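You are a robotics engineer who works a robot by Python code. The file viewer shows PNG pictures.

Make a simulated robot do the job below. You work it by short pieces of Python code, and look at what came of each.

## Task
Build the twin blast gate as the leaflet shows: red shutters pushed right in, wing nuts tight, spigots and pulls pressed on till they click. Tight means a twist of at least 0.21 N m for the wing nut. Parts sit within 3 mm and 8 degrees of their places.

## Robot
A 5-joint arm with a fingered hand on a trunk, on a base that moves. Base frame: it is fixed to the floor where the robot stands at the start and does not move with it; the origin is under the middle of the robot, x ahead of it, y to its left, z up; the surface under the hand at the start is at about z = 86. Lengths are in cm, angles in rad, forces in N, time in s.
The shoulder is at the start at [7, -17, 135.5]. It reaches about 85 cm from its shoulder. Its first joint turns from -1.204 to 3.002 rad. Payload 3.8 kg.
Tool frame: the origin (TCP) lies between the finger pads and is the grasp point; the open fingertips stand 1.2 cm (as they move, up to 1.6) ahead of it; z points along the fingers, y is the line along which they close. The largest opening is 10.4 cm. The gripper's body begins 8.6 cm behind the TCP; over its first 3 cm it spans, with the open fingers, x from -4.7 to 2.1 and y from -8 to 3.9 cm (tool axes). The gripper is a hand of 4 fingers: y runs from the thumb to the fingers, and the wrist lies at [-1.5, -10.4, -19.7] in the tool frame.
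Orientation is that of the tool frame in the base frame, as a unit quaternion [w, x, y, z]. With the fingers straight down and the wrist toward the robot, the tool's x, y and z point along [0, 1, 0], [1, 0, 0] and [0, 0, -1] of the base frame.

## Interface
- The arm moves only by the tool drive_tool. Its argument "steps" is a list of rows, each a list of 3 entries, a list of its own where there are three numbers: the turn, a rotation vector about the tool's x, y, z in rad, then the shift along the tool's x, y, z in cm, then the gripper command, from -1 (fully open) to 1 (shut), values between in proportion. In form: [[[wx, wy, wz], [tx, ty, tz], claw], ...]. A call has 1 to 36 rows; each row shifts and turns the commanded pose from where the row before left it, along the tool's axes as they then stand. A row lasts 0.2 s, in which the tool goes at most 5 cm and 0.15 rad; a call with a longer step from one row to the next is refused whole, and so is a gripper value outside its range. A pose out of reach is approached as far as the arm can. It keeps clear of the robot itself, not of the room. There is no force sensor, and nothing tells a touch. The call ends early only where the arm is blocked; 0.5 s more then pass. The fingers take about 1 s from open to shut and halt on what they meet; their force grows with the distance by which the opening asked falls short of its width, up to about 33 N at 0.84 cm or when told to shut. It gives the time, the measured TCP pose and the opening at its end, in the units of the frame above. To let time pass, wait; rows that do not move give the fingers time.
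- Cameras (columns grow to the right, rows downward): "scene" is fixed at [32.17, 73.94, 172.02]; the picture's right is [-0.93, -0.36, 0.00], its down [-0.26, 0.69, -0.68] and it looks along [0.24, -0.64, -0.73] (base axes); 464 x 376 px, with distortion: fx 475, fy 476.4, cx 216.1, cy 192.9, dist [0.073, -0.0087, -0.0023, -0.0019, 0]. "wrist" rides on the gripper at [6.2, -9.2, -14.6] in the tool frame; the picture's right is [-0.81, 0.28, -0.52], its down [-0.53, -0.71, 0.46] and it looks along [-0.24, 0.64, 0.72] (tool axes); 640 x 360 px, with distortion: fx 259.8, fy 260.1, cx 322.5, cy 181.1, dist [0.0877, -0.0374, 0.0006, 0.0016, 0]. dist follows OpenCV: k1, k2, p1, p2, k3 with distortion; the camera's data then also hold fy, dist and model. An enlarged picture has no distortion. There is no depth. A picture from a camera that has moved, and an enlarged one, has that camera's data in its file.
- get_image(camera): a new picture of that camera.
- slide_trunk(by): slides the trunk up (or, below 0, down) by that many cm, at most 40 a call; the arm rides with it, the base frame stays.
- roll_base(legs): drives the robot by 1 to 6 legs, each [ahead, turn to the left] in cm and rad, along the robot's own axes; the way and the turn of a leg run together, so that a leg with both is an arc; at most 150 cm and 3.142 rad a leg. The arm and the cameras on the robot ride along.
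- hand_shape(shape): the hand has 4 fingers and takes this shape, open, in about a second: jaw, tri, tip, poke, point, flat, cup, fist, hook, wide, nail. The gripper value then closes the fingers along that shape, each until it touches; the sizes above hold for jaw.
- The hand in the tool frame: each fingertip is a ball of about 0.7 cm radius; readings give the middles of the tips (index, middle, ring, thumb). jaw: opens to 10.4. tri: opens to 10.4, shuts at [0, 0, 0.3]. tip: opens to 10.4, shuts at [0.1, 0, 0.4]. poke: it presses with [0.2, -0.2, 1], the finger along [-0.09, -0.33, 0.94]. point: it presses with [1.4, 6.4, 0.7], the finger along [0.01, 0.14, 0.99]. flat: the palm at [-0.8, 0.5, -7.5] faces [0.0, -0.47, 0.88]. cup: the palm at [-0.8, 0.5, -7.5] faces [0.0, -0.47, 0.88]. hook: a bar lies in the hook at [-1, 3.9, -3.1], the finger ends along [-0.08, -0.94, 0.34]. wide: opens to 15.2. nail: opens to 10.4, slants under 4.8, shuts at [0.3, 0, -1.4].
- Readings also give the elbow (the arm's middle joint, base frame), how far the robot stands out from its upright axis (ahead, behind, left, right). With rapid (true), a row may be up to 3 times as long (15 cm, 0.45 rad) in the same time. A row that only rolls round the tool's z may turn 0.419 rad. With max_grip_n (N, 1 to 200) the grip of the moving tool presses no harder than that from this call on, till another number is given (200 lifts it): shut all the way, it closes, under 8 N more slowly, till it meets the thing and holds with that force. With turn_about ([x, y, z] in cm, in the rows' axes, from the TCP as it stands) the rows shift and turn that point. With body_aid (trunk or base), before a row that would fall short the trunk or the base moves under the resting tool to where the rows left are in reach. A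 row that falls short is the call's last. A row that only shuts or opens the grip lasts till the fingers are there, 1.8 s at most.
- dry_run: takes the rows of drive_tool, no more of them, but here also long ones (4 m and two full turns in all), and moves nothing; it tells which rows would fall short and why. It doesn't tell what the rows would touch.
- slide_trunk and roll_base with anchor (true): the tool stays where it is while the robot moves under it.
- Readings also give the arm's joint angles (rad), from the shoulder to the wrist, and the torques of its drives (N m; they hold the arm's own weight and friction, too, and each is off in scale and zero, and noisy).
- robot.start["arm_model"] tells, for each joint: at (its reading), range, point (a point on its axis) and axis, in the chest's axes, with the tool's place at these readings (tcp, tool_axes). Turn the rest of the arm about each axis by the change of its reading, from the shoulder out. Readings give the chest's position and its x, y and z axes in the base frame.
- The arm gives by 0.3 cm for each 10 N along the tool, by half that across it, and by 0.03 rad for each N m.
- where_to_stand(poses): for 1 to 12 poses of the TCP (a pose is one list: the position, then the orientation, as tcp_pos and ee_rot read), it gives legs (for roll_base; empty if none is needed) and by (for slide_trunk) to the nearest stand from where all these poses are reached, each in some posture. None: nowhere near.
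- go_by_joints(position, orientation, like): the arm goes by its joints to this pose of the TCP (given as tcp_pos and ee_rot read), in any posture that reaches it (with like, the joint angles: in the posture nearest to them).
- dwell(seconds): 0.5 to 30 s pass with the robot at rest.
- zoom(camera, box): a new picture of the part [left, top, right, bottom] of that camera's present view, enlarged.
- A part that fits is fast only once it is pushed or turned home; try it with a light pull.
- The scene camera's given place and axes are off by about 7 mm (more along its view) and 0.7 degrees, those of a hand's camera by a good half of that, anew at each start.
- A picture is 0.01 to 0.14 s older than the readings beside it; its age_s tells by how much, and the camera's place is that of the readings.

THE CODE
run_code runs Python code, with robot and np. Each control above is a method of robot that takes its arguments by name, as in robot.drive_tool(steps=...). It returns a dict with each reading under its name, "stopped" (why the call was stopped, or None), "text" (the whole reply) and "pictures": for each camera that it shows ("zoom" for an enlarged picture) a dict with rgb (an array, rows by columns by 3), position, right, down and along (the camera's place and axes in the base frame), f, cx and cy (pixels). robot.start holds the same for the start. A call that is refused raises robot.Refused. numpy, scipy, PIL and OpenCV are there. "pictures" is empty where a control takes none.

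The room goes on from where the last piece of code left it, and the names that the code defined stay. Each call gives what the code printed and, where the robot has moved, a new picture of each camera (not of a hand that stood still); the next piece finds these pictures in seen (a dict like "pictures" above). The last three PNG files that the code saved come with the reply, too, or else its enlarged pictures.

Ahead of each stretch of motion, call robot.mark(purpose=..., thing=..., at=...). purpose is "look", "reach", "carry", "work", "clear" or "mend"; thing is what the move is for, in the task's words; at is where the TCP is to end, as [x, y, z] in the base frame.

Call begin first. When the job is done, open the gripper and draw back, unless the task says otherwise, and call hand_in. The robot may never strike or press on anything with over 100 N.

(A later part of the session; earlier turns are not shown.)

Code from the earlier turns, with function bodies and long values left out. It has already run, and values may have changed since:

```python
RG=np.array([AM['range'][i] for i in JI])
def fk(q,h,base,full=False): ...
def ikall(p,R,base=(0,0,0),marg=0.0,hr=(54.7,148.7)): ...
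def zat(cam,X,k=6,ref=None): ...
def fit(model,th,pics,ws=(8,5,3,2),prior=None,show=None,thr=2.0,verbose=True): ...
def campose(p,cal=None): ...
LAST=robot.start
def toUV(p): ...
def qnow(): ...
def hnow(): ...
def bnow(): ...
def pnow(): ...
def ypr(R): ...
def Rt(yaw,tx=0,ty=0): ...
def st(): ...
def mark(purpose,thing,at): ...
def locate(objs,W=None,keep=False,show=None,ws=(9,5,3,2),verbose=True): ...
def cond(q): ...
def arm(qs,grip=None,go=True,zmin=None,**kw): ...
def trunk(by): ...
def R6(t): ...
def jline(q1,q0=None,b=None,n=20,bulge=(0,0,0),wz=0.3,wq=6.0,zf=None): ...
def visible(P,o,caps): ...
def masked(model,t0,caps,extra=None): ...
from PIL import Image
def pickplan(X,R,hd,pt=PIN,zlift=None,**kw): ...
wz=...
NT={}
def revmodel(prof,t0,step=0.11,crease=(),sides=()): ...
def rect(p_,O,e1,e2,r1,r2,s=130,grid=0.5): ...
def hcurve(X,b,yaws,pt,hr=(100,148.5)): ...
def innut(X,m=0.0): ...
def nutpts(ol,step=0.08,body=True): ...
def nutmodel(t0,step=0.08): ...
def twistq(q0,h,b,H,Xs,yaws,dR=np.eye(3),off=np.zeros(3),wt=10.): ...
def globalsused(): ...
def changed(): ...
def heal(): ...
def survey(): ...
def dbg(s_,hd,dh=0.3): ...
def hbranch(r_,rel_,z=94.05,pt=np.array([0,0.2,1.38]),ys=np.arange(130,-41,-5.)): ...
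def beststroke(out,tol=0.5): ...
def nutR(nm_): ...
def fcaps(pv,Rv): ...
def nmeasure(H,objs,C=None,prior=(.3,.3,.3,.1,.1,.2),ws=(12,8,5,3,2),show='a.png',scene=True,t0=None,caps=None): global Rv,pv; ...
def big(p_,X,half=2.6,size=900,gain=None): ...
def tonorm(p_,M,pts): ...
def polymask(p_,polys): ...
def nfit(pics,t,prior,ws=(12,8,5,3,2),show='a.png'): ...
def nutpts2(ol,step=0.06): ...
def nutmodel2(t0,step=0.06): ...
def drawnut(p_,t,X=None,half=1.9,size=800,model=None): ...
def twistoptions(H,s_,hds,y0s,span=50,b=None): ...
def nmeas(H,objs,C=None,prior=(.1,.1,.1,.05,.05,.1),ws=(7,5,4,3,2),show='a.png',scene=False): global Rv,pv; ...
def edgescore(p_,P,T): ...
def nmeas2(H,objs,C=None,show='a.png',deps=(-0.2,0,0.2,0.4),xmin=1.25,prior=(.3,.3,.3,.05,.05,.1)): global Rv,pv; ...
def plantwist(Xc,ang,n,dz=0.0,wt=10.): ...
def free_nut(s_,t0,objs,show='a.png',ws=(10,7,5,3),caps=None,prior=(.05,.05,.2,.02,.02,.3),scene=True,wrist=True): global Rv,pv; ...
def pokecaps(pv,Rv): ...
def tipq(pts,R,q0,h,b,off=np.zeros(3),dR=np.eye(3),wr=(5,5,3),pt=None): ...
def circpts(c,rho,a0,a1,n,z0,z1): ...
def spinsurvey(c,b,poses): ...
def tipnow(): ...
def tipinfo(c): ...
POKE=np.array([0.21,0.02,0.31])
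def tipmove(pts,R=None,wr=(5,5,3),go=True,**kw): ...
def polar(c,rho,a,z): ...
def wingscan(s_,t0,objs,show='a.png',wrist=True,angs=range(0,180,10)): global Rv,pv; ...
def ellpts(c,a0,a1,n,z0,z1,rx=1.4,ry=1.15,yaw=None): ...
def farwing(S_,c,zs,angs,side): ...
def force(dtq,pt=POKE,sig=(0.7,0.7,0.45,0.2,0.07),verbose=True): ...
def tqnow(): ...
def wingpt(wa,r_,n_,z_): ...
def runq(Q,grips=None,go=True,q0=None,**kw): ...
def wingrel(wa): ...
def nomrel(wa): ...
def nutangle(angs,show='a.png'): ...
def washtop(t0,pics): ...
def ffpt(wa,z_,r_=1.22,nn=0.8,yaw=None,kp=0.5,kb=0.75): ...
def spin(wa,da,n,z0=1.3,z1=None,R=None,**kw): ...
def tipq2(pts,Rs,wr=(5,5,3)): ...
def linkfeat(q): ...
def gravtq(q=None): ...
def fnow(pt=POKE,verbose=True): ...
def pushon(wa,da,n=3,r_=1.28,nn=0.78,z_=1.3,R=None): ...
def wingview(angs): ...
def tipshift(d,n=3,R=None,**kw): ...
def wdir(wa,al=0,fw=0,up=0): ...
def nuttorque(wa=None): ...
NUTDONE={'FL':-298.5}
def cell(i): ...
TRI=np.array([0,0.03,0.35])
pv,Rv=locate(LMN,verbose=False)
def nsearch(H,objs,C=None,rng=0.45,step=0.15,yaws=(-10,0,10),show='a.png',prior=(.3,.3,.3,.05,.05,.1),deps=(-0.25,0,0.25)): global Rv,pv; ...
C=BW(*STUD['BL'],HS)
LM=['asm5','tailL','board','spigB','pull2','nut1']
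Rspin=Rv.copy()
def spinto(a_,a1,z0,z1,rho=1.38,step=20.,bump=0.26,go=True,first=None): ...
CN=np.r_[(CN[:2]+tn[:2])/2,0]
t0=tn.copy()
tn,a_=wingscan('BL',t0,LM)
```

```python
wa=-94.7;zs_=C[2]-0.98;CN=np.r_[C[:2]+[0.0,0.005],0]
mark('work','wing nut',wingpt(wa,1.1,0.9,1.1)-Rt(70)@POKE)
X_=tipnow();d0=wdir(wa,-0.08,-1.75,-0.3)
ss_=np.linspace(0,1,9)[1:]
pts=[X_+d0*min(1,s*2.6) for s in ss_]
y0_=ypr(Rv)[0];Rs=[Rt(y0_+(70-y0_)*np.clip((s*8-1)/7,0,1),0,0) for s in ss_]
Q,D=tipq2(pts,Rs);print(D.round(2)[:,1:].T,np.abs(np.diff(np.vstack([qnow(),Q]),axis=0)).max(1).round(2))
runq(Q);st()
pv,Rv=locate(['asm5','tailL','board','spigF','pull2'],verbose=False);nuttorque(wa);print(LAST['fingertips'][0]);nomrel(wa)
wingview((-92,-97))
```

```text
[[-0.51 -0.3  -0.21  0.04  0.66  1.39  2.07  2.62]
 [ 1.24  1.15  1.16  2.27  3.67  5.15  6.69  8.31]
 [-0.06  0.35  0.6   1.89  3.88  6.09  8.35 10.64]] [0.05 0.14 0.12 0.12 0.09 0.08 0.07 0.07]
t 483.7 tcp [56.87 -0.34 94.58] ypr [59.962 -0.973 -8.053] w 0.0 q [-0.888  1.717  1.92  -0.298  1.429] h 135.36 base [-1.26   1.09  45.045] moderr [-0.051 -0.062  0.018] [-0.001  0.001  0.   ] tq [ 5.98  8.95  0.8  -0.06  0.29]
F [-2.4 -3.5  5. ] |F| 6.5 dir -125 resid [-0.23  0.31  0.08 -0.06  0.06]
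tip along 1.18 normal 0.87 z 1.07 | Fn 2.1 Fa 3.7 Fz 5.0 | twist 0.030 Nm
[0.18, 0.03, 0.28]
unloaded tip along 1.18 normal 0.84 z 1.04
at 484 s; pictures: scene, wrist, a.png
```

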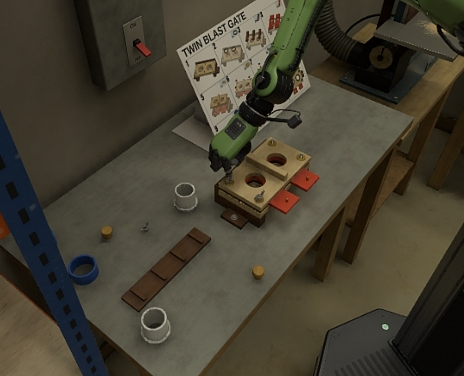

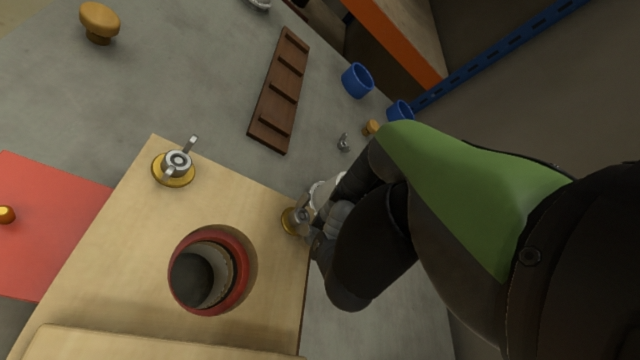

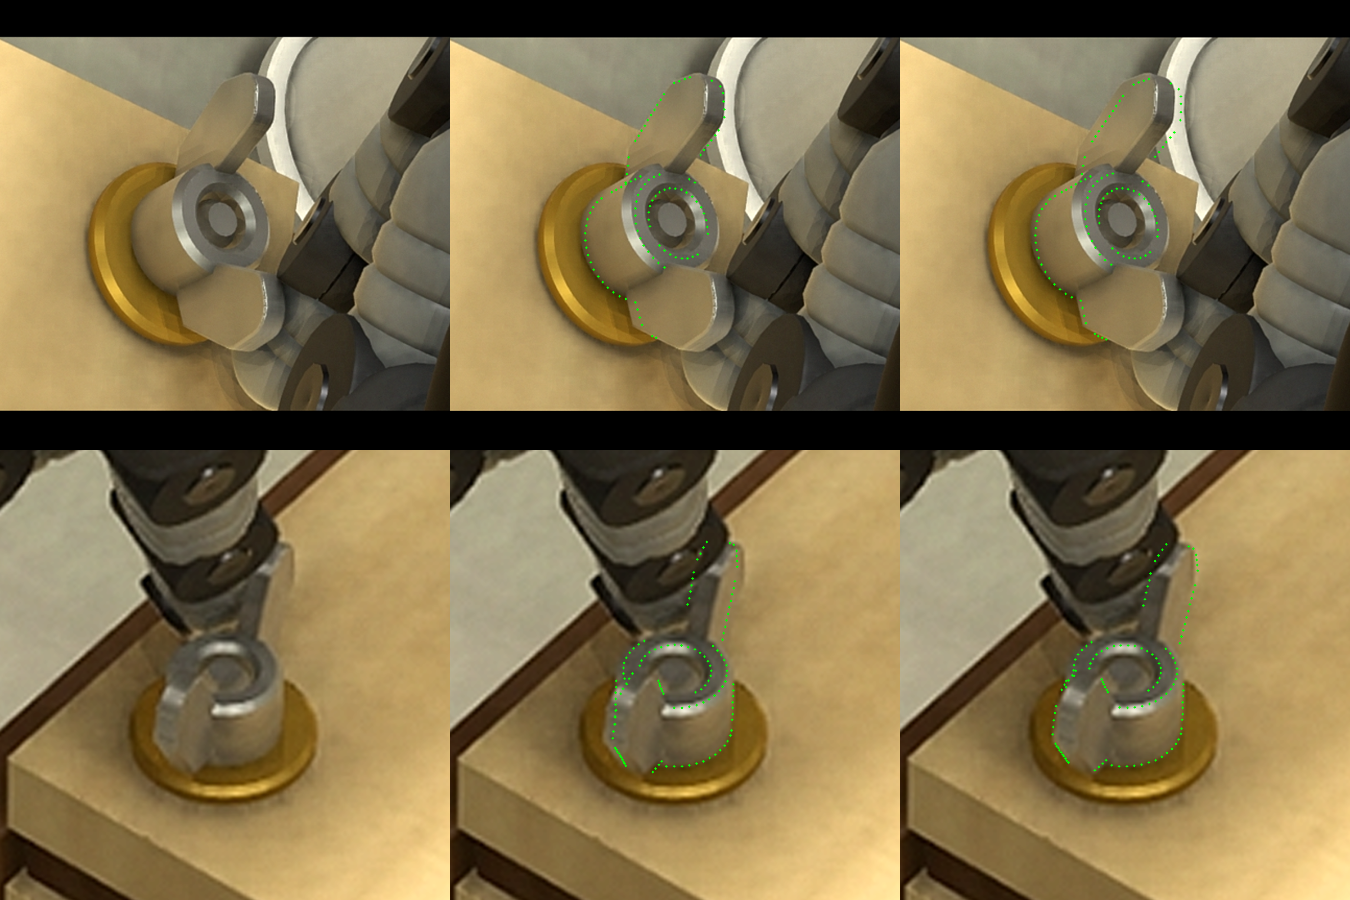

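```python
LM=['asm5','tailL','board','spigF','pull2']
def pushwing(wa,fw,al=0,up=0,n=5,lead=8):
    X_=tipnow();d0=wdir(wa-lead,al,fw,up);tipmove([X_+d0*s for s in np.linspace(0,1,n+1)[1:]],R=Rv);st()
def wingfit(wa,span=14,show='a.png'):
    """wing angle from both cameras, the nut's place being known"""
    X=np.r_[CN[:2],zs_+0.9];pics=[wz(locate.W,X,6),zat('scene',X,6)];cp=pokecaps(pv,Rv);best=[]
    pics[0].pop('mask',None)
    for a in np.arange(wa-span,wa+span+.1,2.):
        t=np.r_[CN[:2],zs_,0,0,np.radians(a)];sc=0
        for p_ in pics:
            o_=campose(p_)[0];P,T=nutpts(R6(t).T@(o_-t[:3]),0.05,body=False);P=P@R6(t).T+t[:3];T=T@R6(t).T;k_=visible(P,o_,cp)
            if k_.sum()>10: sc+=edgescore(p_,P[k_],T[k_])
        best.append((sc,a))
    a=max(best)[1];t=np.r_[CN[:2],zs_,0,0,np.radians(a)]
    t=fit(masked(nutmodel(t,0.05),t,cp),t,pics,ws=(4,3,2),prior=[.02,.02,.02,.002,.002,.1],verbose=False)
    if show: Image.fromarray(np.hstack([drawnut(p_,t,half=2.8,size=700,model=nutmodel) for p_ in pics])).save(show)
    print('wing %.1f'%np.degrees(t[5]),'z %.3f'%(t[2]-C[2]));return np.degrees(t[5])
wa=wingfit(wa,6,None)
pushwing(wa,1.7,al=-0.1,up=0.0)
pv,Rv=locate(LM,verbose=False);wa=wingfit(wa-10);nuttorque(wa);print(LAST['fingertips'][0])
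```

```text
wing -96.3 z -0.960
dev [0.   0.21 0.34 0.54] step 0.02
t 485.0 tcp [56.23 -0.19 94.63] ypr [58.79  -1.222 -9.066] w 0.0 q [-0.885  1.709  1.97  -0.375  1.422] h 135.39 base [-0.95   0.76  44.992] moderr [-0.24   0.175 -0.12 ] [ 0.003  0.002 -0.002] tq [2.69 6.15 9.29 3.82 0.77]
wing -95.9 z -1.000
F [-17.1   5.1  -1.1] |F| 17.9 dir 163 resid [ 0.36 -0.58 -0.06  0.06 -0.07]
tip along 0.97 normal 0.28 z 1.01 | Fn 17.5 Fa -3.3 Fz -1.1 | twist 0.165 Nm
[0.24, 0.24, 0.39]
at 485 s; pictures: scene, wrist, a.png
```

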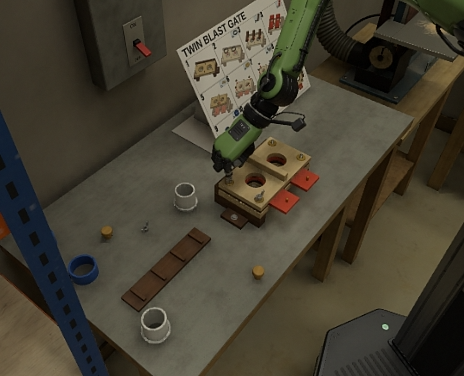

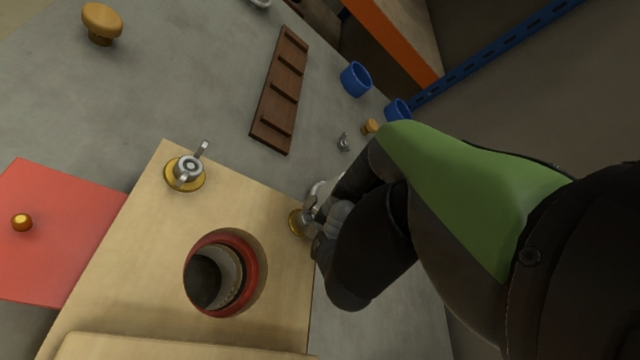

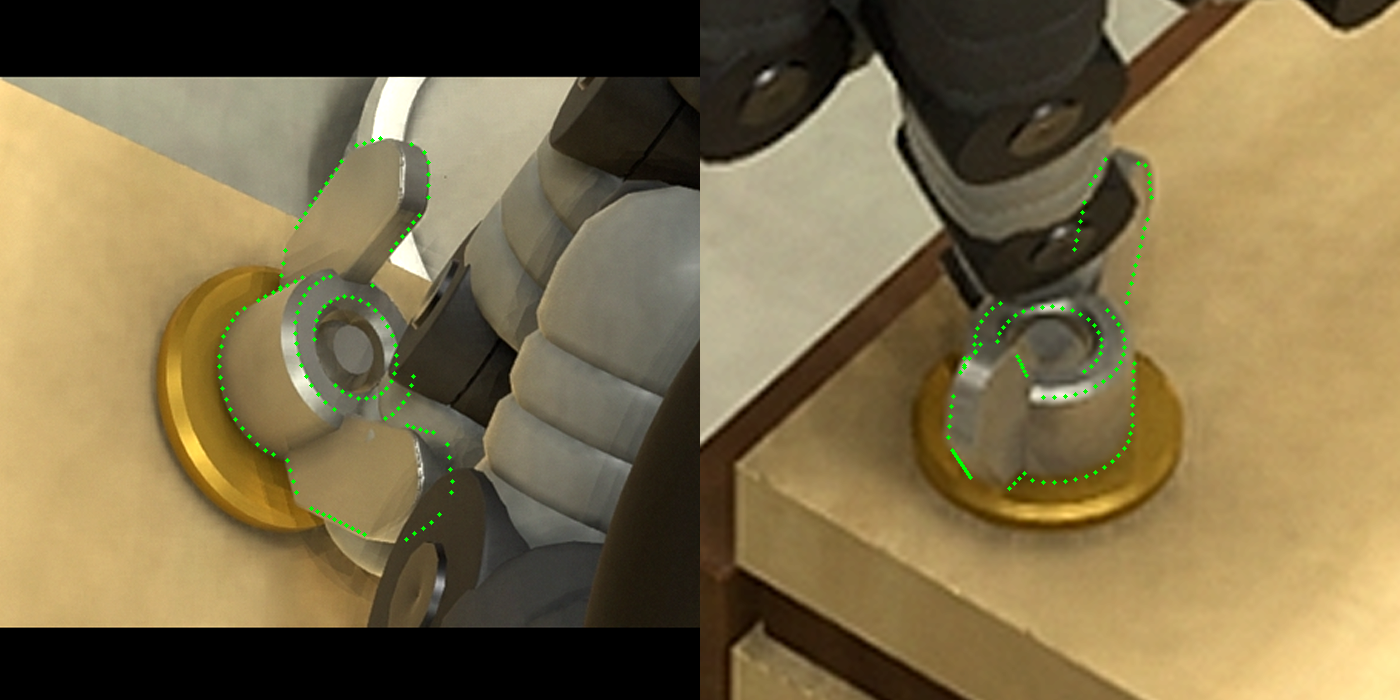

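```python
pushwing(wa,1.0,al=0.05,up=0.05,n=3,lead=8)
pv,Rv=locate(LM,verbose=False);wa=wingfit(wa-8);nuttorque(wa);print(LAST['fingertips'][0])
```

```text
dev [0.   0.35 0.55 0.92] step 0.02
t 486.1 tcp [56.14 -0.36 94.69] ypr [ 57.456  -1.177 -10.174] w 0.0 q [-0.885  1.709  2.026 -0.469  1.424] h 135.32 base [-0.25   0.19  45.041] moderr [-0.293  0.307 -0.291] [ 0.008  0.01  -0.001] tq [-1.21  5.32 12.89  5.7   0.98]
wing -96.5 z -1.004
F [-23.   10.3 -11.5] |F| 27.7 dir 156 resid [ 0.11  0.39 -0.08  0.11 -0.14]
tip along 0.90 normal 0.51 z 0.89 | Fn 24.1 Fa -7.6 Fz -11.5 | twist 0.206 Nm
[0.07, 0.64, 0.55]
at 486 s; pictures: scene, wrist, a.png
```

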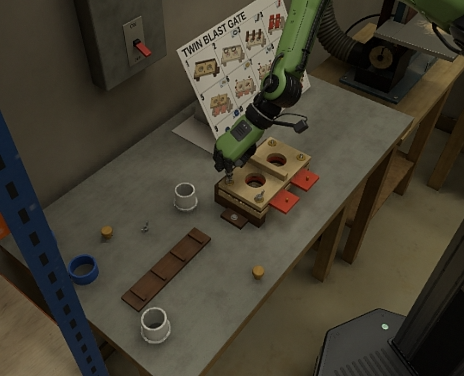

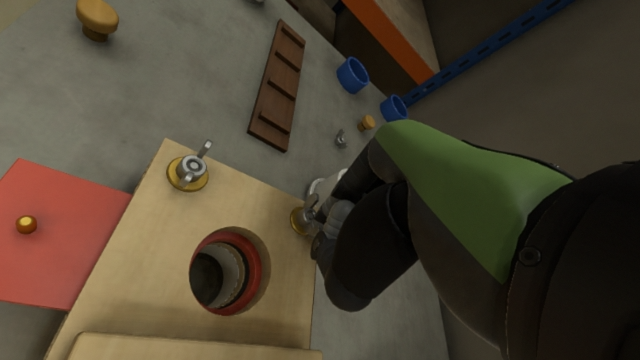

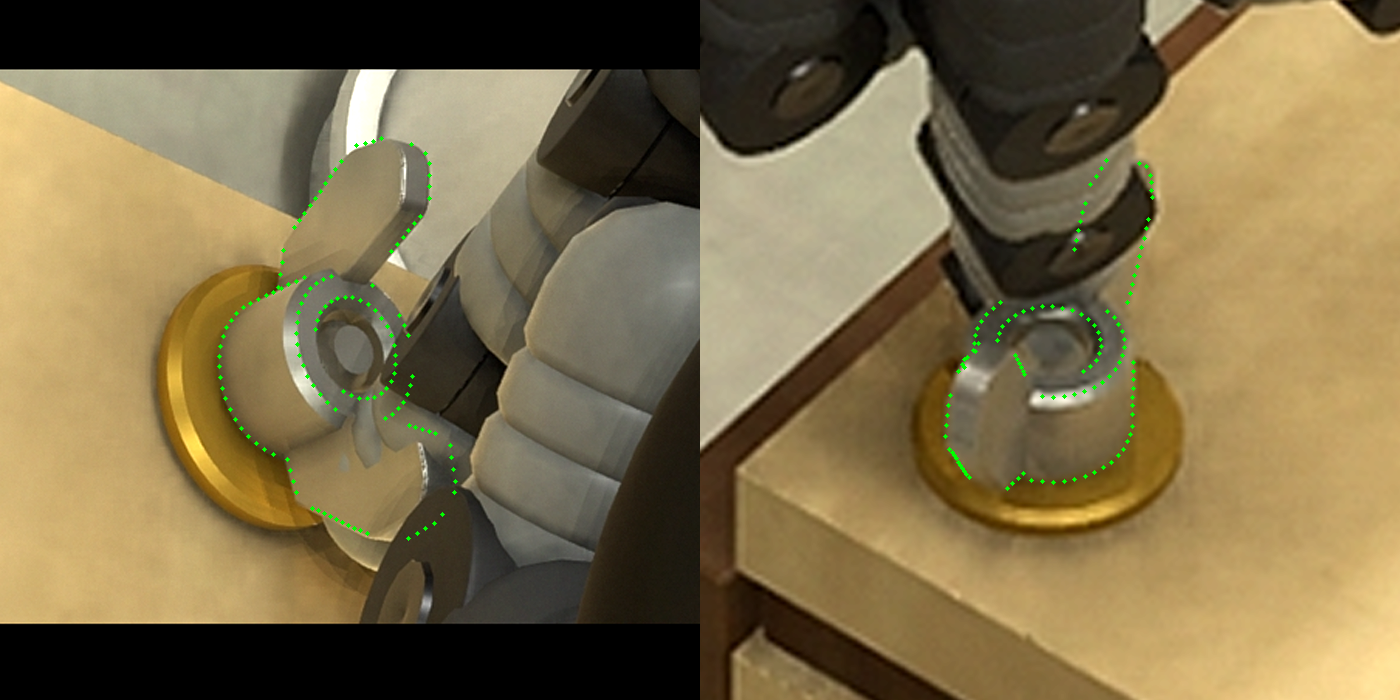

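```python
mark('mend','wing nut',wingpt(83.5,1.3,1.2,1.1)-Rt(70)@POKE)
X_=tipnow();back=-(wdir(-96.3-8,-0.1,1.7,0)+wdir(-96-8,0.05,1.0,0.05))+wdir(-96,0,-0.15,0)
# where the tip stood before the two pushes
Xa=wingpt(-94.7,1.18,0.84,1.04)+wdir(-96,0,-0.15,0);off_=X_+back-Xa;print(off_)
way=[X_+back*s for s in (0.35,0.7,1.0)]+[w_+off_ for w_ in [Xa+[0.1,0,0.9],wingpt(-96,0.6,0.9,2.75),wingpt(83.5,0.3,0.2,2.95),wingpt(83.5,1.05,1.1,2.7),wingpt(83.5,1.3,1.3,1.9),wingpt(83.5,1.3,1.3,1.15)]]
Rs=[Rv]*3+[Rt(72)]*6
Q,D=tipq2(way,Rs);print(D.round(2).T,np.abs(np.diff(np.vstack([qnow(),Q]),axis=0)).max(1).round(2))
```

```text
[ 1.779 -0.849 -0.005]
[[ 0.    0.    0.    0.01  0.01  0.01  0.01  0.    0.  ]
 [-0.03 -0.11  0.04  3.6   3.38  2.63  1.63  3.01  7.61]
 [-0.09 -0.45 -1.22 13.14 14.42 13.14 10.45  0.34 -0.64]
 [-0.12 -0.54 -1.04 18.24 19.9  17.86 13.71  2.51  4.46]] [0.04 0.05 0.05 0.19 0.07 0.02 0.11 0.4  0.12]
at 486 s; pictures: none, as the robot has not moved
```

```python
tipmove([X_+back*s for s in (0.3,0.6,0.85,1.0)],R=Rv);st()
pv,Rv=locate(LM,verbose=False);wa=wingfit(-96,6);nuttorque(wa);print(LAST['fingertips'][0]);nomrel(wa)
z_=zs_+1.1
way=[polar(CN,r_,a_,z_) for r_,a_ in ((1.9,-25),(2.2,10),(2.5,45),(2.62,78),(2.5,105),(2.1,122),(1.75,128))]
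Q,D=tipq2(way,[Rt(72)]*len(way));print(D.round(2).T,np.abs(np.diff(np.vstack([qnow(),Q]),axis=0)).max(1).round(2))
```

```text
dev [0.   0.11 1.22 1.04] step 0.04
t 487.5 tcp [56.99 -0.42 94.6 ] ypr [59.595 -0.495 -7.943] w 0.0 q [-0.897  1.737  1.918 -0.302  1.452] h 135.42 base [-1.35   1.03  45.049] moderr [ 0.043 -0.071 -0.048] [ 0.001  0.002 -0.   ] tq [6.56 8.21 0.83 0.17 0.26]
wing -97.2 z -0.973
F [-1.3 -0.6  1.6] |F| 2.1 dir -155 resid [ 0.15 -0.33 -0.02  0.01 -0.01]
tip along 1.73 normal 0.64 z 1.25 | Fn 1.2 Fa 0.8 Fz 1.6 | twist 0.022 Nm
[0.26, -0.62, 0.08]
unloaded tip along 1.18 normal 0.97 z 1.03
[[ 0.    0.    0.    0.    0.    0.    0.  ]
 [ 7.11 10.64 12.28 12.5  11.68 10.2   9.27]
 [ 0.5  -0.17 -0.4  -0.72 -1.13 -1.21 -1.06]
 [ 5.5   7.48  8.79  8.66  7.31  5.86  5.27]] [0.27 0.14 0.09 0.04 0.05 0.08 0.04]
at 488 s; pictures: scene, wrist, a.png
```

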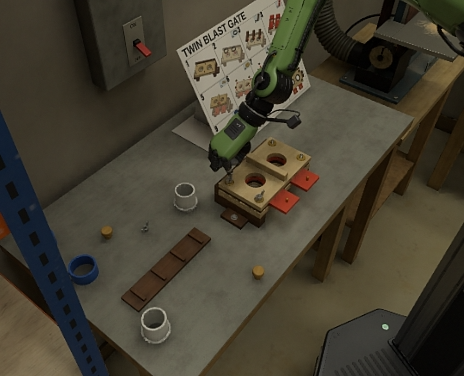

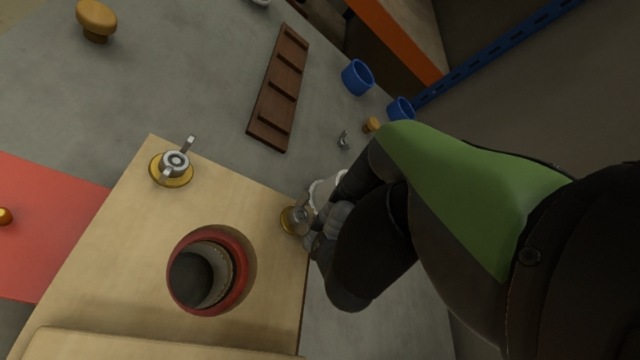

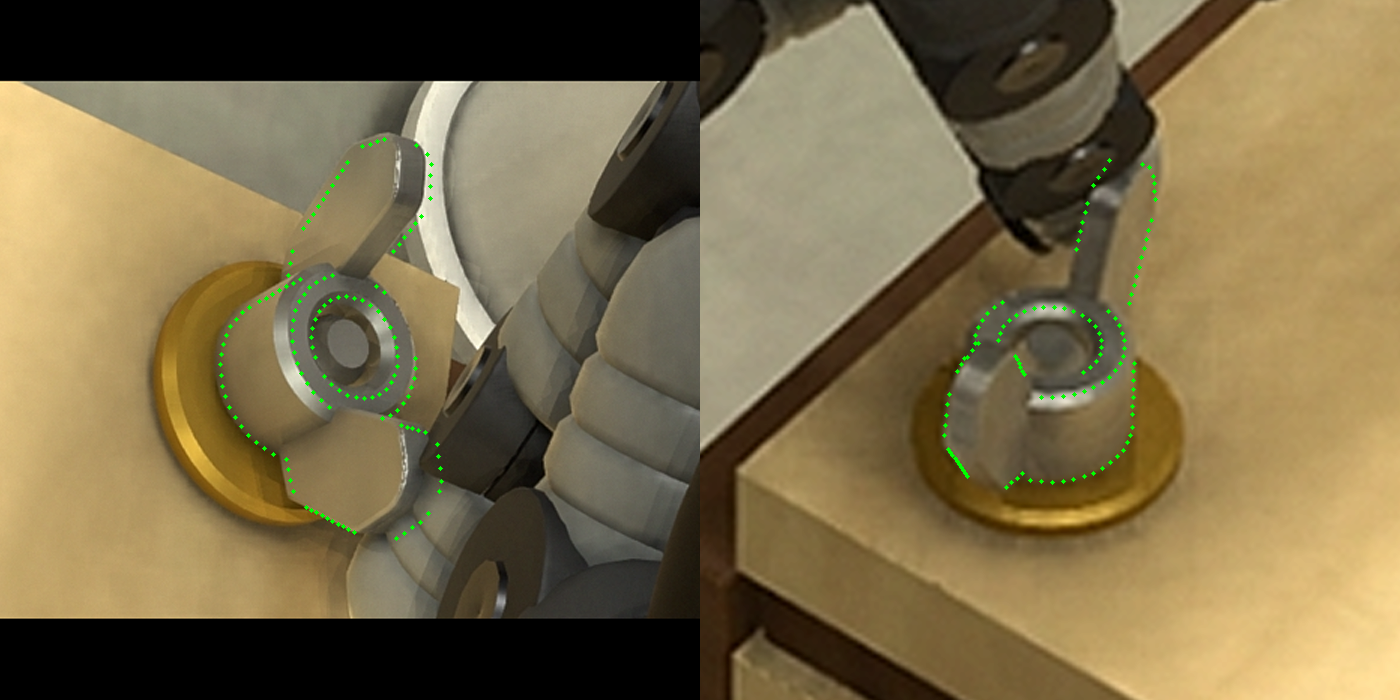

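```python
wa=83.0
X=wingpt(wa,1.25,1.2,1.1);R_=Rt(70)
q,h=min(ikall(X-R_@POKE,R_,bnow(),marg=0.05,hr=(100,148.3)),key=lambda x:np.linalg.norm(x[0]-qnow()));print(q,h,hnow())
Q=jline(q,n=6,wz=1.0)
for q_ in Q:
    p_,R1=fk(q_,hnow()+2.0,bnow());print((p_+R1@POKE-np.r_[CN[:2],zs_]).round(2),ypr(R1).round(1))
```

```text
[-0.901  1.831  1.858 -0.021  1.485] 134.05040585828615 135.42
[ 0.58 -0.88  3.26] [61.3 -0.4 -6.8]
[ 0.28 -0.38  3.45] [63.  -0.4 -5.4]
[-0.04  0.09  3.67] [64.7 -0.3 -4. ]
[-0.37  0.54  3.92] [66.5 -0.3 -2.6]
[-0.7   0.97  4.18] [68.2 -0.2 -1.2]
[-1.04  1.38  4.47] [70.  0.  0.]
at 488 s; pictures: none, as the robot has not moved
```

```python
trunk(1.7);arm(Q);st()
pv,Rv=locate(LM,verbose=False);o_=nomrel(wa)
if abs(o_[0]-1.25)<0.25 and 1.0<o_[1]<1.5:
    trunk(1.12-o_[2]);st()
    pv,Rv=locate(LM,verbose=False);wa=wingfit(wa,4);nuttorque(wa);nomrel(wa)
```

```text
t 489.4 tcp [55.33  2.47 97.73] ypr [69.851  0.318 -0.173] w 0.0 q [-0.904  1.84   1.857 -0.026  1.491] h 137.19 base [-1.27   1.1   45.049] moderr [ 0.005 -0.029 -0.067] [ 0.     0.002 -0.001] tq [ 7.67  8.67 -0.02  0.12  0.29]
unloaded tip along 1.32 normal 1.02 z 4.25
t 490.4 tcp [55.16  2.53 94.53] ypr [69.851  0.318 -0.173] w 0.0 q [-0.904  1.84   1.861 -0.028  1.492] h 133.99 base [-1.33   1.01  45.049] moderr [ 0.041  0.052 -0.07 ] [-0.001 -0.    -0.001] tq [7.61 7.97 0.   0.04 0.2 ]
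wing 82.1 z -0.928
F [ 0.4  0.7 -1.1] |F| 1.3 dir 60 resid [ 0.17 -0.26  0.12 -0.01 -0.03]
tip along 1.33 normal 1.09 z 1.12 | Fn 0.3 Fa 0.7 Fz -1.1 | twist 0.005 Nm
unloaded tip along 1.35 normal 1.12 z 1.10
at 490 s; pictures: scene, wrist, a.png
```

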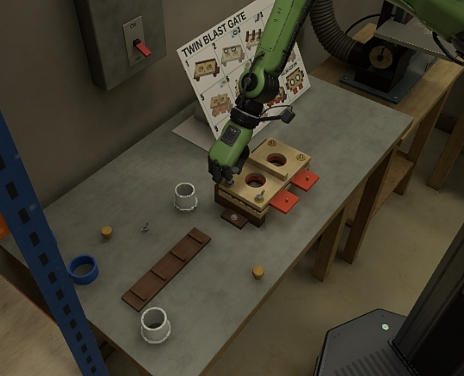

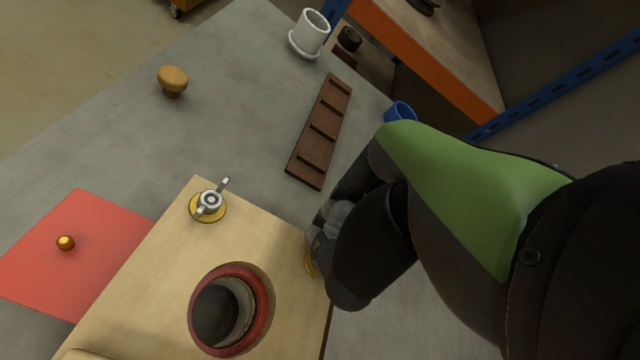

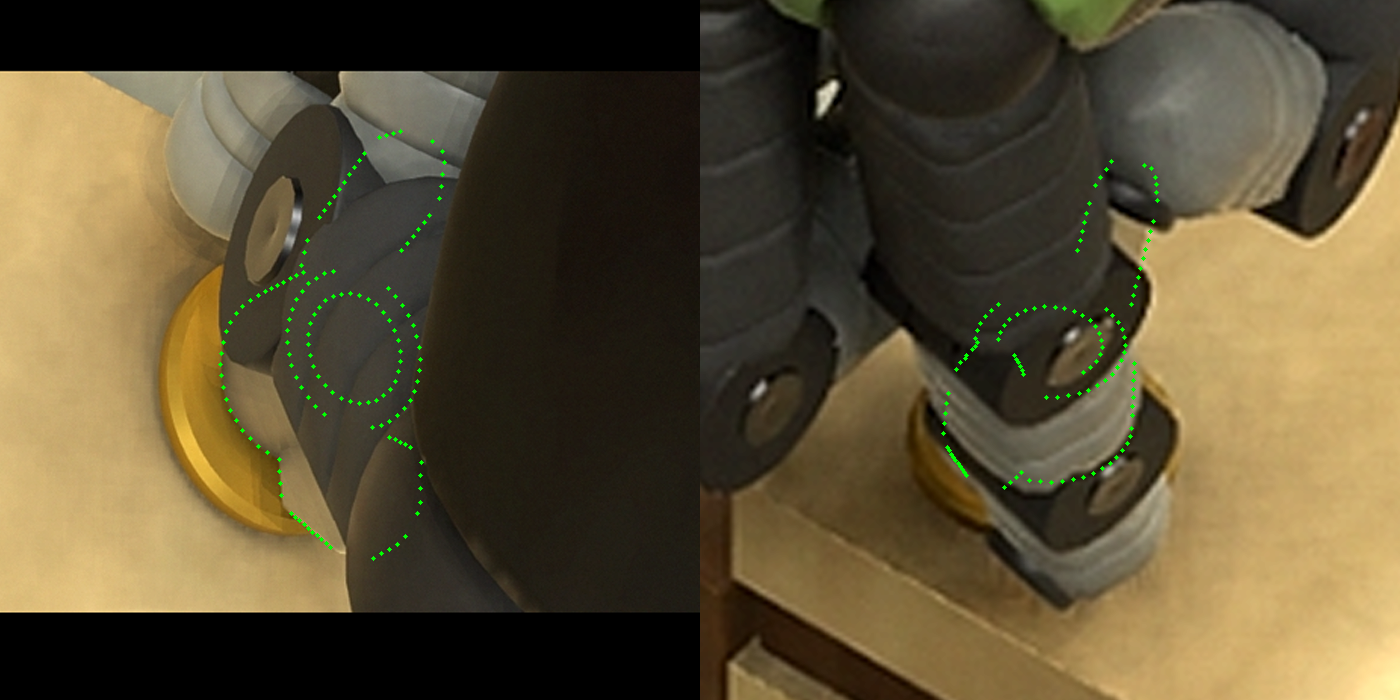

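```python
mark('work','wing nut',wingpt(60,1.1,0.7,1.1)-Rv@POKE)
wa=83.0;X_=tipnow();d0=wdir(wa,-0.2,0.18,0.0)
pts=[X_+d0]+[X_+d0+wdir(wa-8,-0.1,1.7,-0.12)*s for s in (0.25,0.5,0.75,1)]
tipmove(pts,R=Rv);st()
pv,Rv=locate(LM,verbose=False);wa=wingfit(wa-8);nuttorque(wa);print(LAST['fingertips'][0])
```

```text
dev [0.   2.1  0.46 2.2 ] step 0.04
t 491.9 tcp [55.88  2.28 94.51] ypr [68.209  2.069 -0.165] w 0.0 q [-0.927  1.878  1.829 -0.019  1.55 ] h 134.02 base [-1.6    1.33  45.089] moderr [ 0.149 -0.029  0.098] [-0.001 -0.004 -0.   ] tq [10.04  9.07 -9.94 -4.08 -0.58]
wing 71.2 z -1.027
F [ 15.7 -12.1   3.8] |F| 20.2 dir -38 resid [-0.09  0.73  0.11  0.01 -0.07]
tip along 0.86 normal 0.79 z 1.15 | Fn 18.8 Fa -6.4 Fz 3.8 | twist 0.153 Nm
[0.32, -0.12, 0.27]
at 492 s; pictures: scene, wrist, a.png
```

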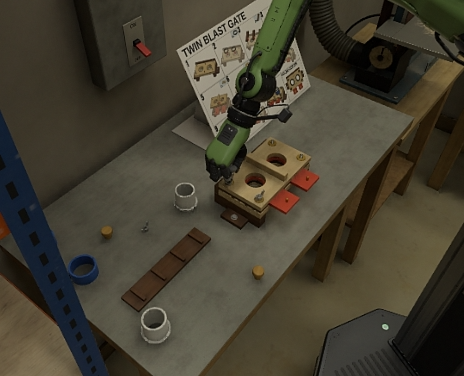

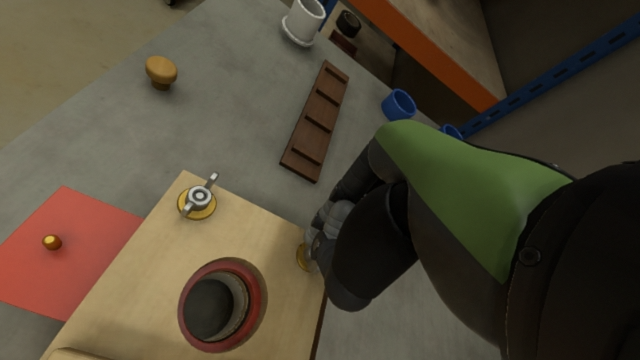

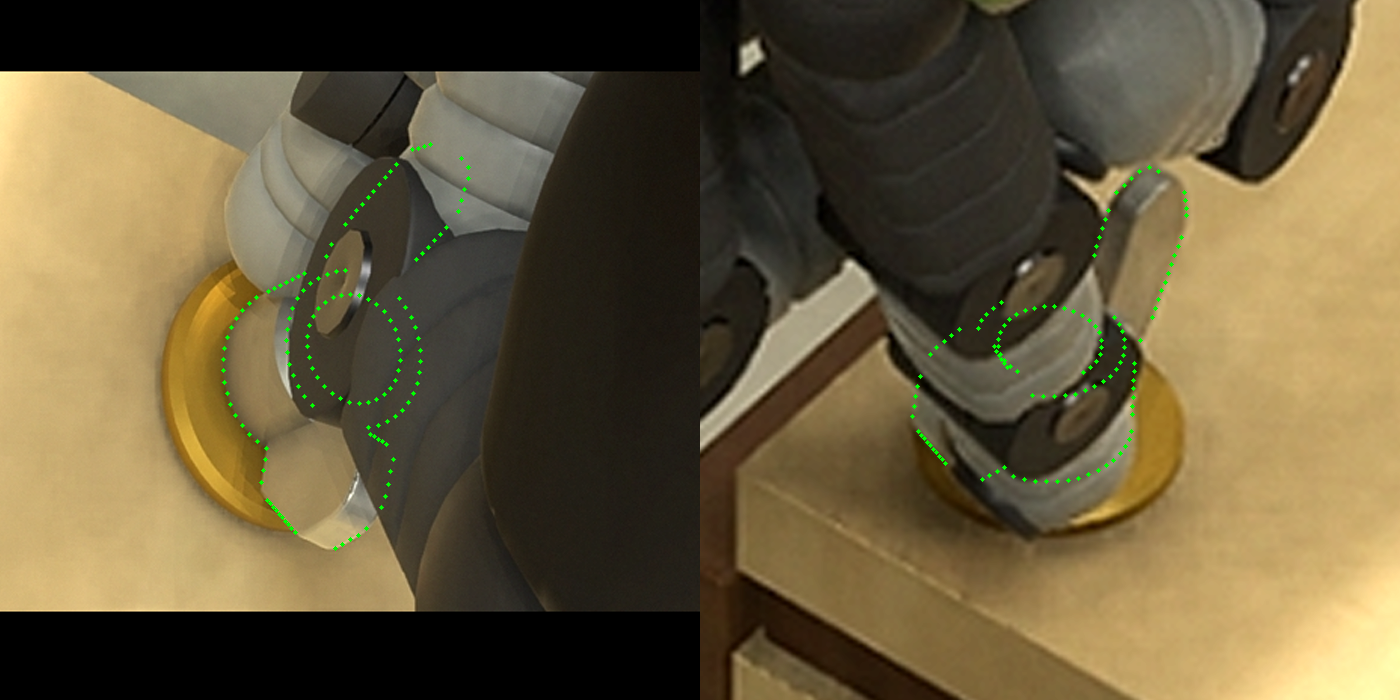

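```python
pushwing(wa,1.15,al=0.35,up=-0.08,n=4,lead=6)
pv,Rv=locate(LM,verbose=False);wa=wingfit(wa-8);nuttorque(wa);print(LAST['fingertips'][0])
```

```text
dev [0.   2.74 0.2  2.29] step 0.02
t 493.2 tcp [56.41  2.41 94.53] ypr [66.161  4.414 -1.283] w 0.0 q [-0.958  1.946  1.817 -0.051  1.628] h 134.05 base [-1.81   1.5   45.081] moderr [ 0.062 -0.047  0.177] [-0.    -0.005 -0.   ] tq [ 11.37   8.04 -14.74  -6.39  -1.03]
wing 48.9 z -1.000
F [ 24.8 -15.7   0.7] |F| 29.3 dir -32 resid [ 0.13  0.68  0.41 -0.04 -0.12]
tip along 1.02 normal 0.58 z 1.11 | Fn 29.0 Fa 4.4 Fz 0.7 | twist 0.303 Nm
[0.2, -0.11, 0.25]
at 493 s; pictures: scene, wrist, a.png
```

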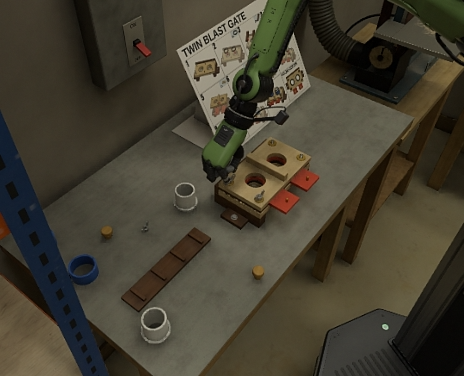

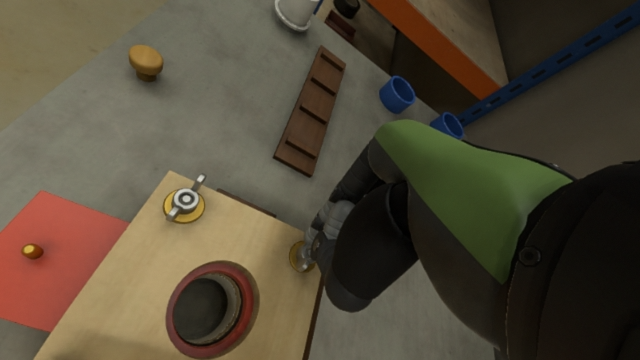

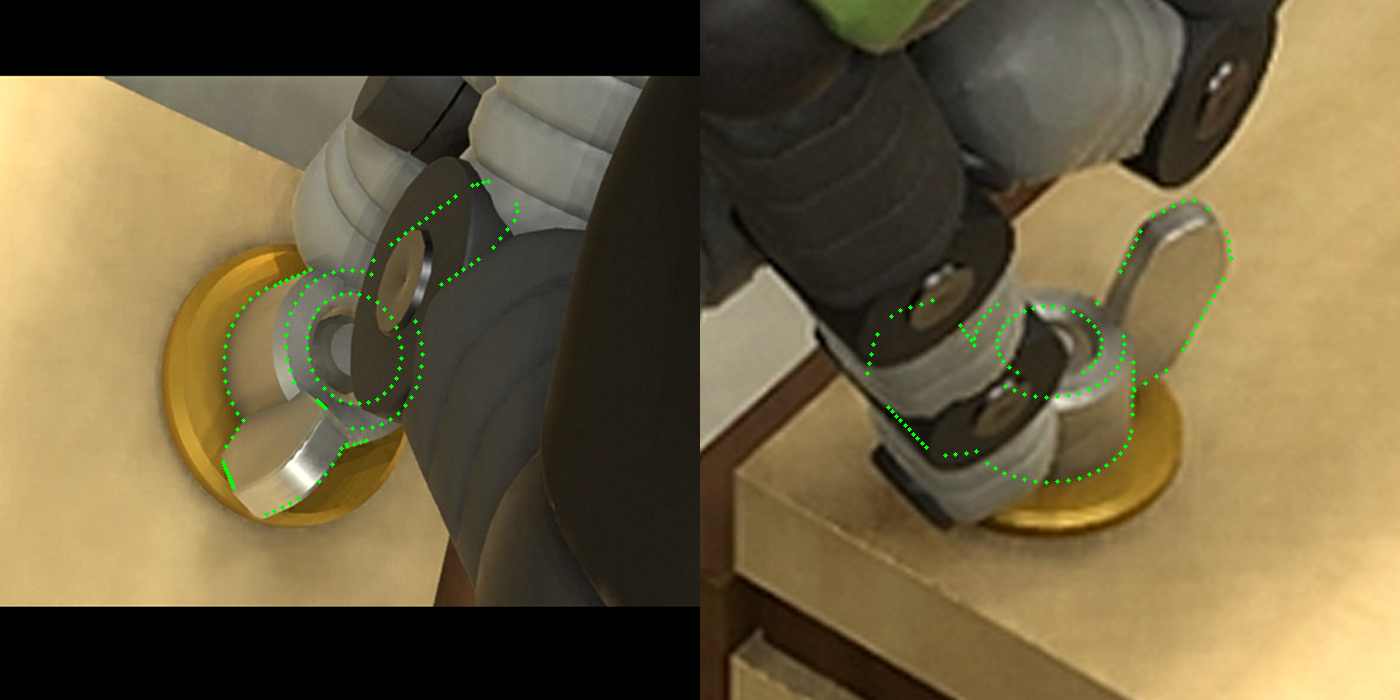

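```python
NUTDONE['BL']=wa
mark('clear','wing nut',pnow()+[-0.5,0.3,3.0])
X_=tipnow();d0=wdir(wa+10,0.1,-2.15,0.15)
tipmove([X_+d0*s for s in (0.35,0.7,1)],R=Rv);st()
pv,Rv=locate(LM,verbose=False);nuttorque(wa)
trunk(3.5);st()
pv,Rv=locate(LM,verbose=False);wa=wingfit(wa,6)
Rn=nutR('nut1');print(ypr(Rn))
for hd_ in (50,54,58,62,66): 
    try: Q,h,legs,p=pickplan(NT['nut1'][:3]+[0,0,1.05],Rn,hd_,pt=TRI)
    except Exception as e: print(hd_,e)
```

```text
dev [0.   0.39 0.07 0.24] step 0.03
t 494.3 tcp [56.54  2.81 94.45] ypr [65.049  4.849 -2.481] w 0.0 q [-0.96   1.977  1.862 -0.127  1.658] h 134.01 base [-1.18   1.23  44.992] moderr [-0.048 -0.1   -0.122] [-0.001  0.001  0.   ] tq [ 8.91  6.82 -0.23 -0.07  0.18]
F [-1.4 -3.9  4.4] |F| 6.0 dir -110 resid [ 0.17 -0.33  0.3  -0.08 -0.01]
tip along 1.87 normal 0.99 z 0.91 | Fn 1.5 Fa -3.9 Fz 4.4 | twist 0.022 Nm
t 495.3 tcp [56.52  2.81 98.  ] ypr [65.277  4.881 -2.36 ] w 0.0 q [-0.96   1.976  1.862 -0.126  1.656] h 137.52 base [-1.17   1.15  45.057] moderr [-0.052 -0.069 -0.068] [-0.001  0.003  0.001] tq [ 8.94  7.94 -0.6   0.04  0.29]
wing 49.9 z -0.974
[2.289 0.    0.   ]
roll first q [ 0.41  0.46  1.09 -1.04  0.75] h 137.1 (now 137.5) [1.7 7.3] (np.float64(17.189110481138947), 'leaflet') {'table': 2.1, 'wall': 22.9, 'leaflet': 15.0, 'asm': 3.2, 'spigB': 0.8} zend 87.7
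arm first q [ 0.41  0.46  1.09 -1.04  0.75] h 137.1 (now 137.5) [1.7 7.3] (np.float64(12.743280656559874), 'leaflet') {'table': 2.1, 'wall': 19.9, 'leaflet': 13.2, 'asm': -0.4, 'spigB': -3.3} zend 87.7
roll first q [ 0.39  0.49  0.89 -0.85  0.81] h 142.3 (now 137.5) [1.2 7.9] (np.float64(17.189110481138947), 'leaflet') {'table': -2.9, 'wall': 22.9, 'leaflet': 15.0, 'asm': 3.2} zend 82.5
arm first q [ 0.39  0.49  0.89 -0.85  0.81] h 142.3 (now 137.5) [1.2 7.9] (np.float64(8.97055487769777), 'leaflet') {'table': -2.9, 'wall': 17.9, 'leaflet': 12.0, 'asm': -6.3, 'spigB': -8.4} zend 82.5
roll first q [ 0.39  0.52  0.69 -0.68  0.87] h 146.1 (now 137.5) [0.9 9.4] (np.float64(16.83198925379804), 'leaflet') {'table': -6.8, 'wall': 22.9, 'leaflet': 15.0, 'asm': 3.2} zend 78.7
arm first q [ 0.39  0.52  0.69 -0.68  0.87] h 146.1 (now 137.5) [0.9 9.4] (np.float64(4.993417751406005), 'leaflet') {'table': -6.8, 'wall': 16.2, 'leaflet': 10.5, 'asm': -7.2, 'spigB': -12.3} zend 78.7
62 list index out of range
66 list index out of range
at 495 s; pictures: scene, wrist, a.png
```

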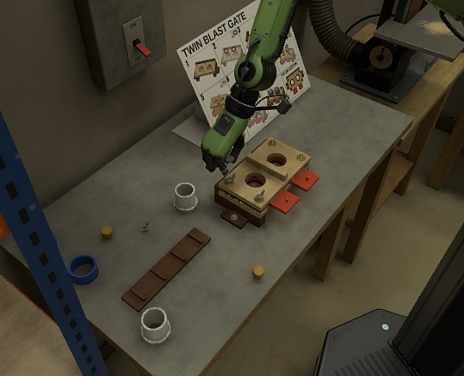

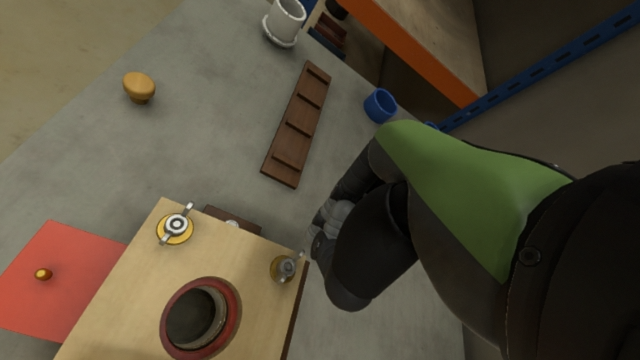

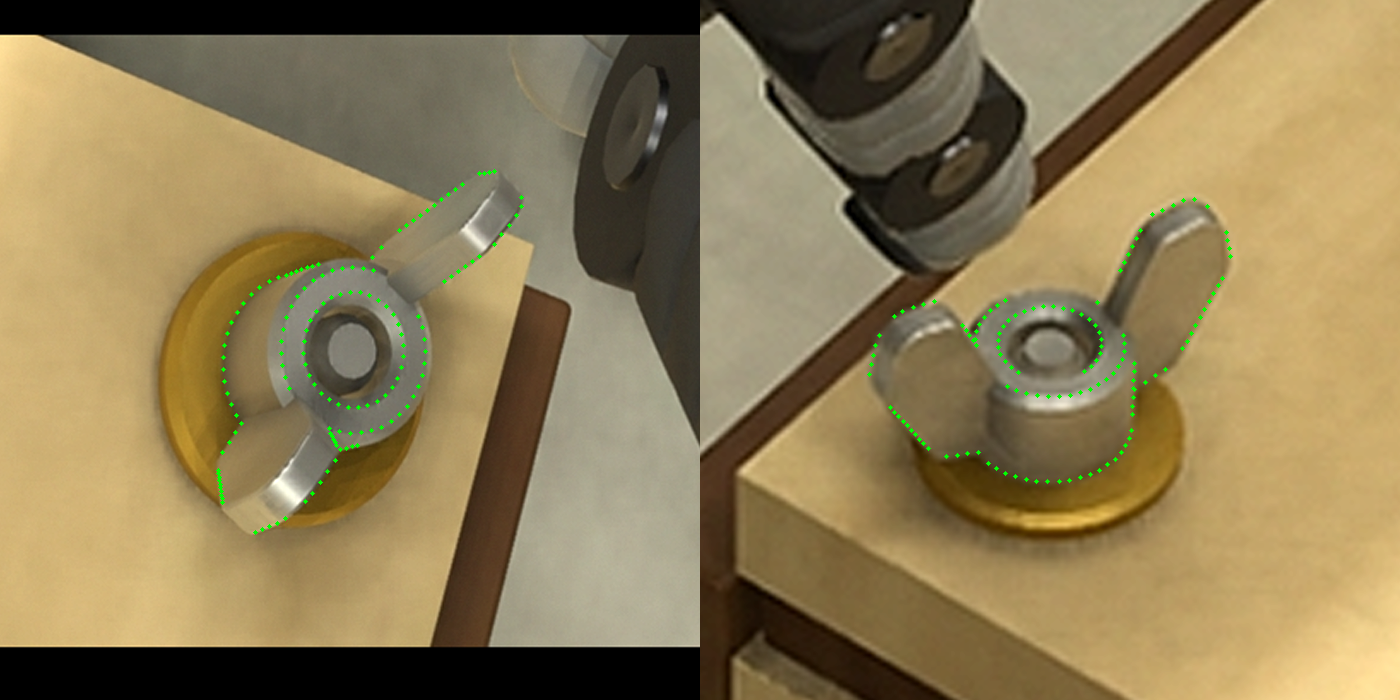

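```python
X=NT['nut1'][:3]+[0,0,1.0]
for yw in (2.3,10,18):
  for hd_ in range(40,72,4):
    b_=np.r_[bnow()[:2],np.radians(hd_)];R_=Rt(yw);o=ikall(X-R_@TRI,R_,b_,marg=0.04,hr=(100,148.5))
    print(yw,hd_,[(q.round(2).tolist(),round(h,1),np.round(cond(q),1).tolist()) for q,h in o])
print(qnow(),RG, toUV(bnow()))
```

```text
2.3 40 []
2.3 44 [([0.97, 0.45, 1.52, -1.93, 0.43], np.float64(101.1), [3.2, 7.7]), ([0.56, 0.41, 1.39, -1.44, 0.6], np.float64(123.3), [4.2, 10.3])]
2.3 48 [([0.44, 0.45, 1.18, -1.14, 0.7], np.float64(133.6), [2.1, 7.3])]
2.3 52 [([0.4, 0.48, 0.99, -0.94, 0.78], np.float64(139.8), [1.4, 7.5])]
2.3 56 [([0.39, 0.51, 0.79, -0.77, 0.84], np.float64(144.3), [1.0, 8.5])]
2.3 60 [([0.4, 0.53, 0.58, -0.6, 0.89], np.float64(147.6), [0.9, 10.7])]
2.3 64 []
2.3 68 []
10 40 [([0.56, 0.31, 1.18, -1.16, 0.44], np.float64(130.6), [3.9, 11.1])]
10 44 [([0.52, 0.34, 0.91, -0.87, 0.51], np.float64(139.2), [2.4, 10.9])]
10 48 [([0.54, 0.38, 0.65, -0.65, 0.56], np.float64(144.5), [1.5, 13.3])]
10 52 [([0.62, 0.42, 0.31, -0.41, 0.58], np.float64(147.8), [1.0, 20.5])]
10 56 []
10 60 []
10 64 []
10 68 []
18 40 []
18 44 []
18 48 []
18 52 []
18 56 []
18 60 []
18 64 []
18 68 []
[-0.96   1.976  1.862 -0.126  1.656] [[-1.152  2.967]
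 [-0.401  2.566]
 [ 0.035  2.513]
 [-2.007  2.007]
 [-3.002  3.002]] [  2.522 -33.173]
at 495 s; pictures: none, as the robot has not moved
```

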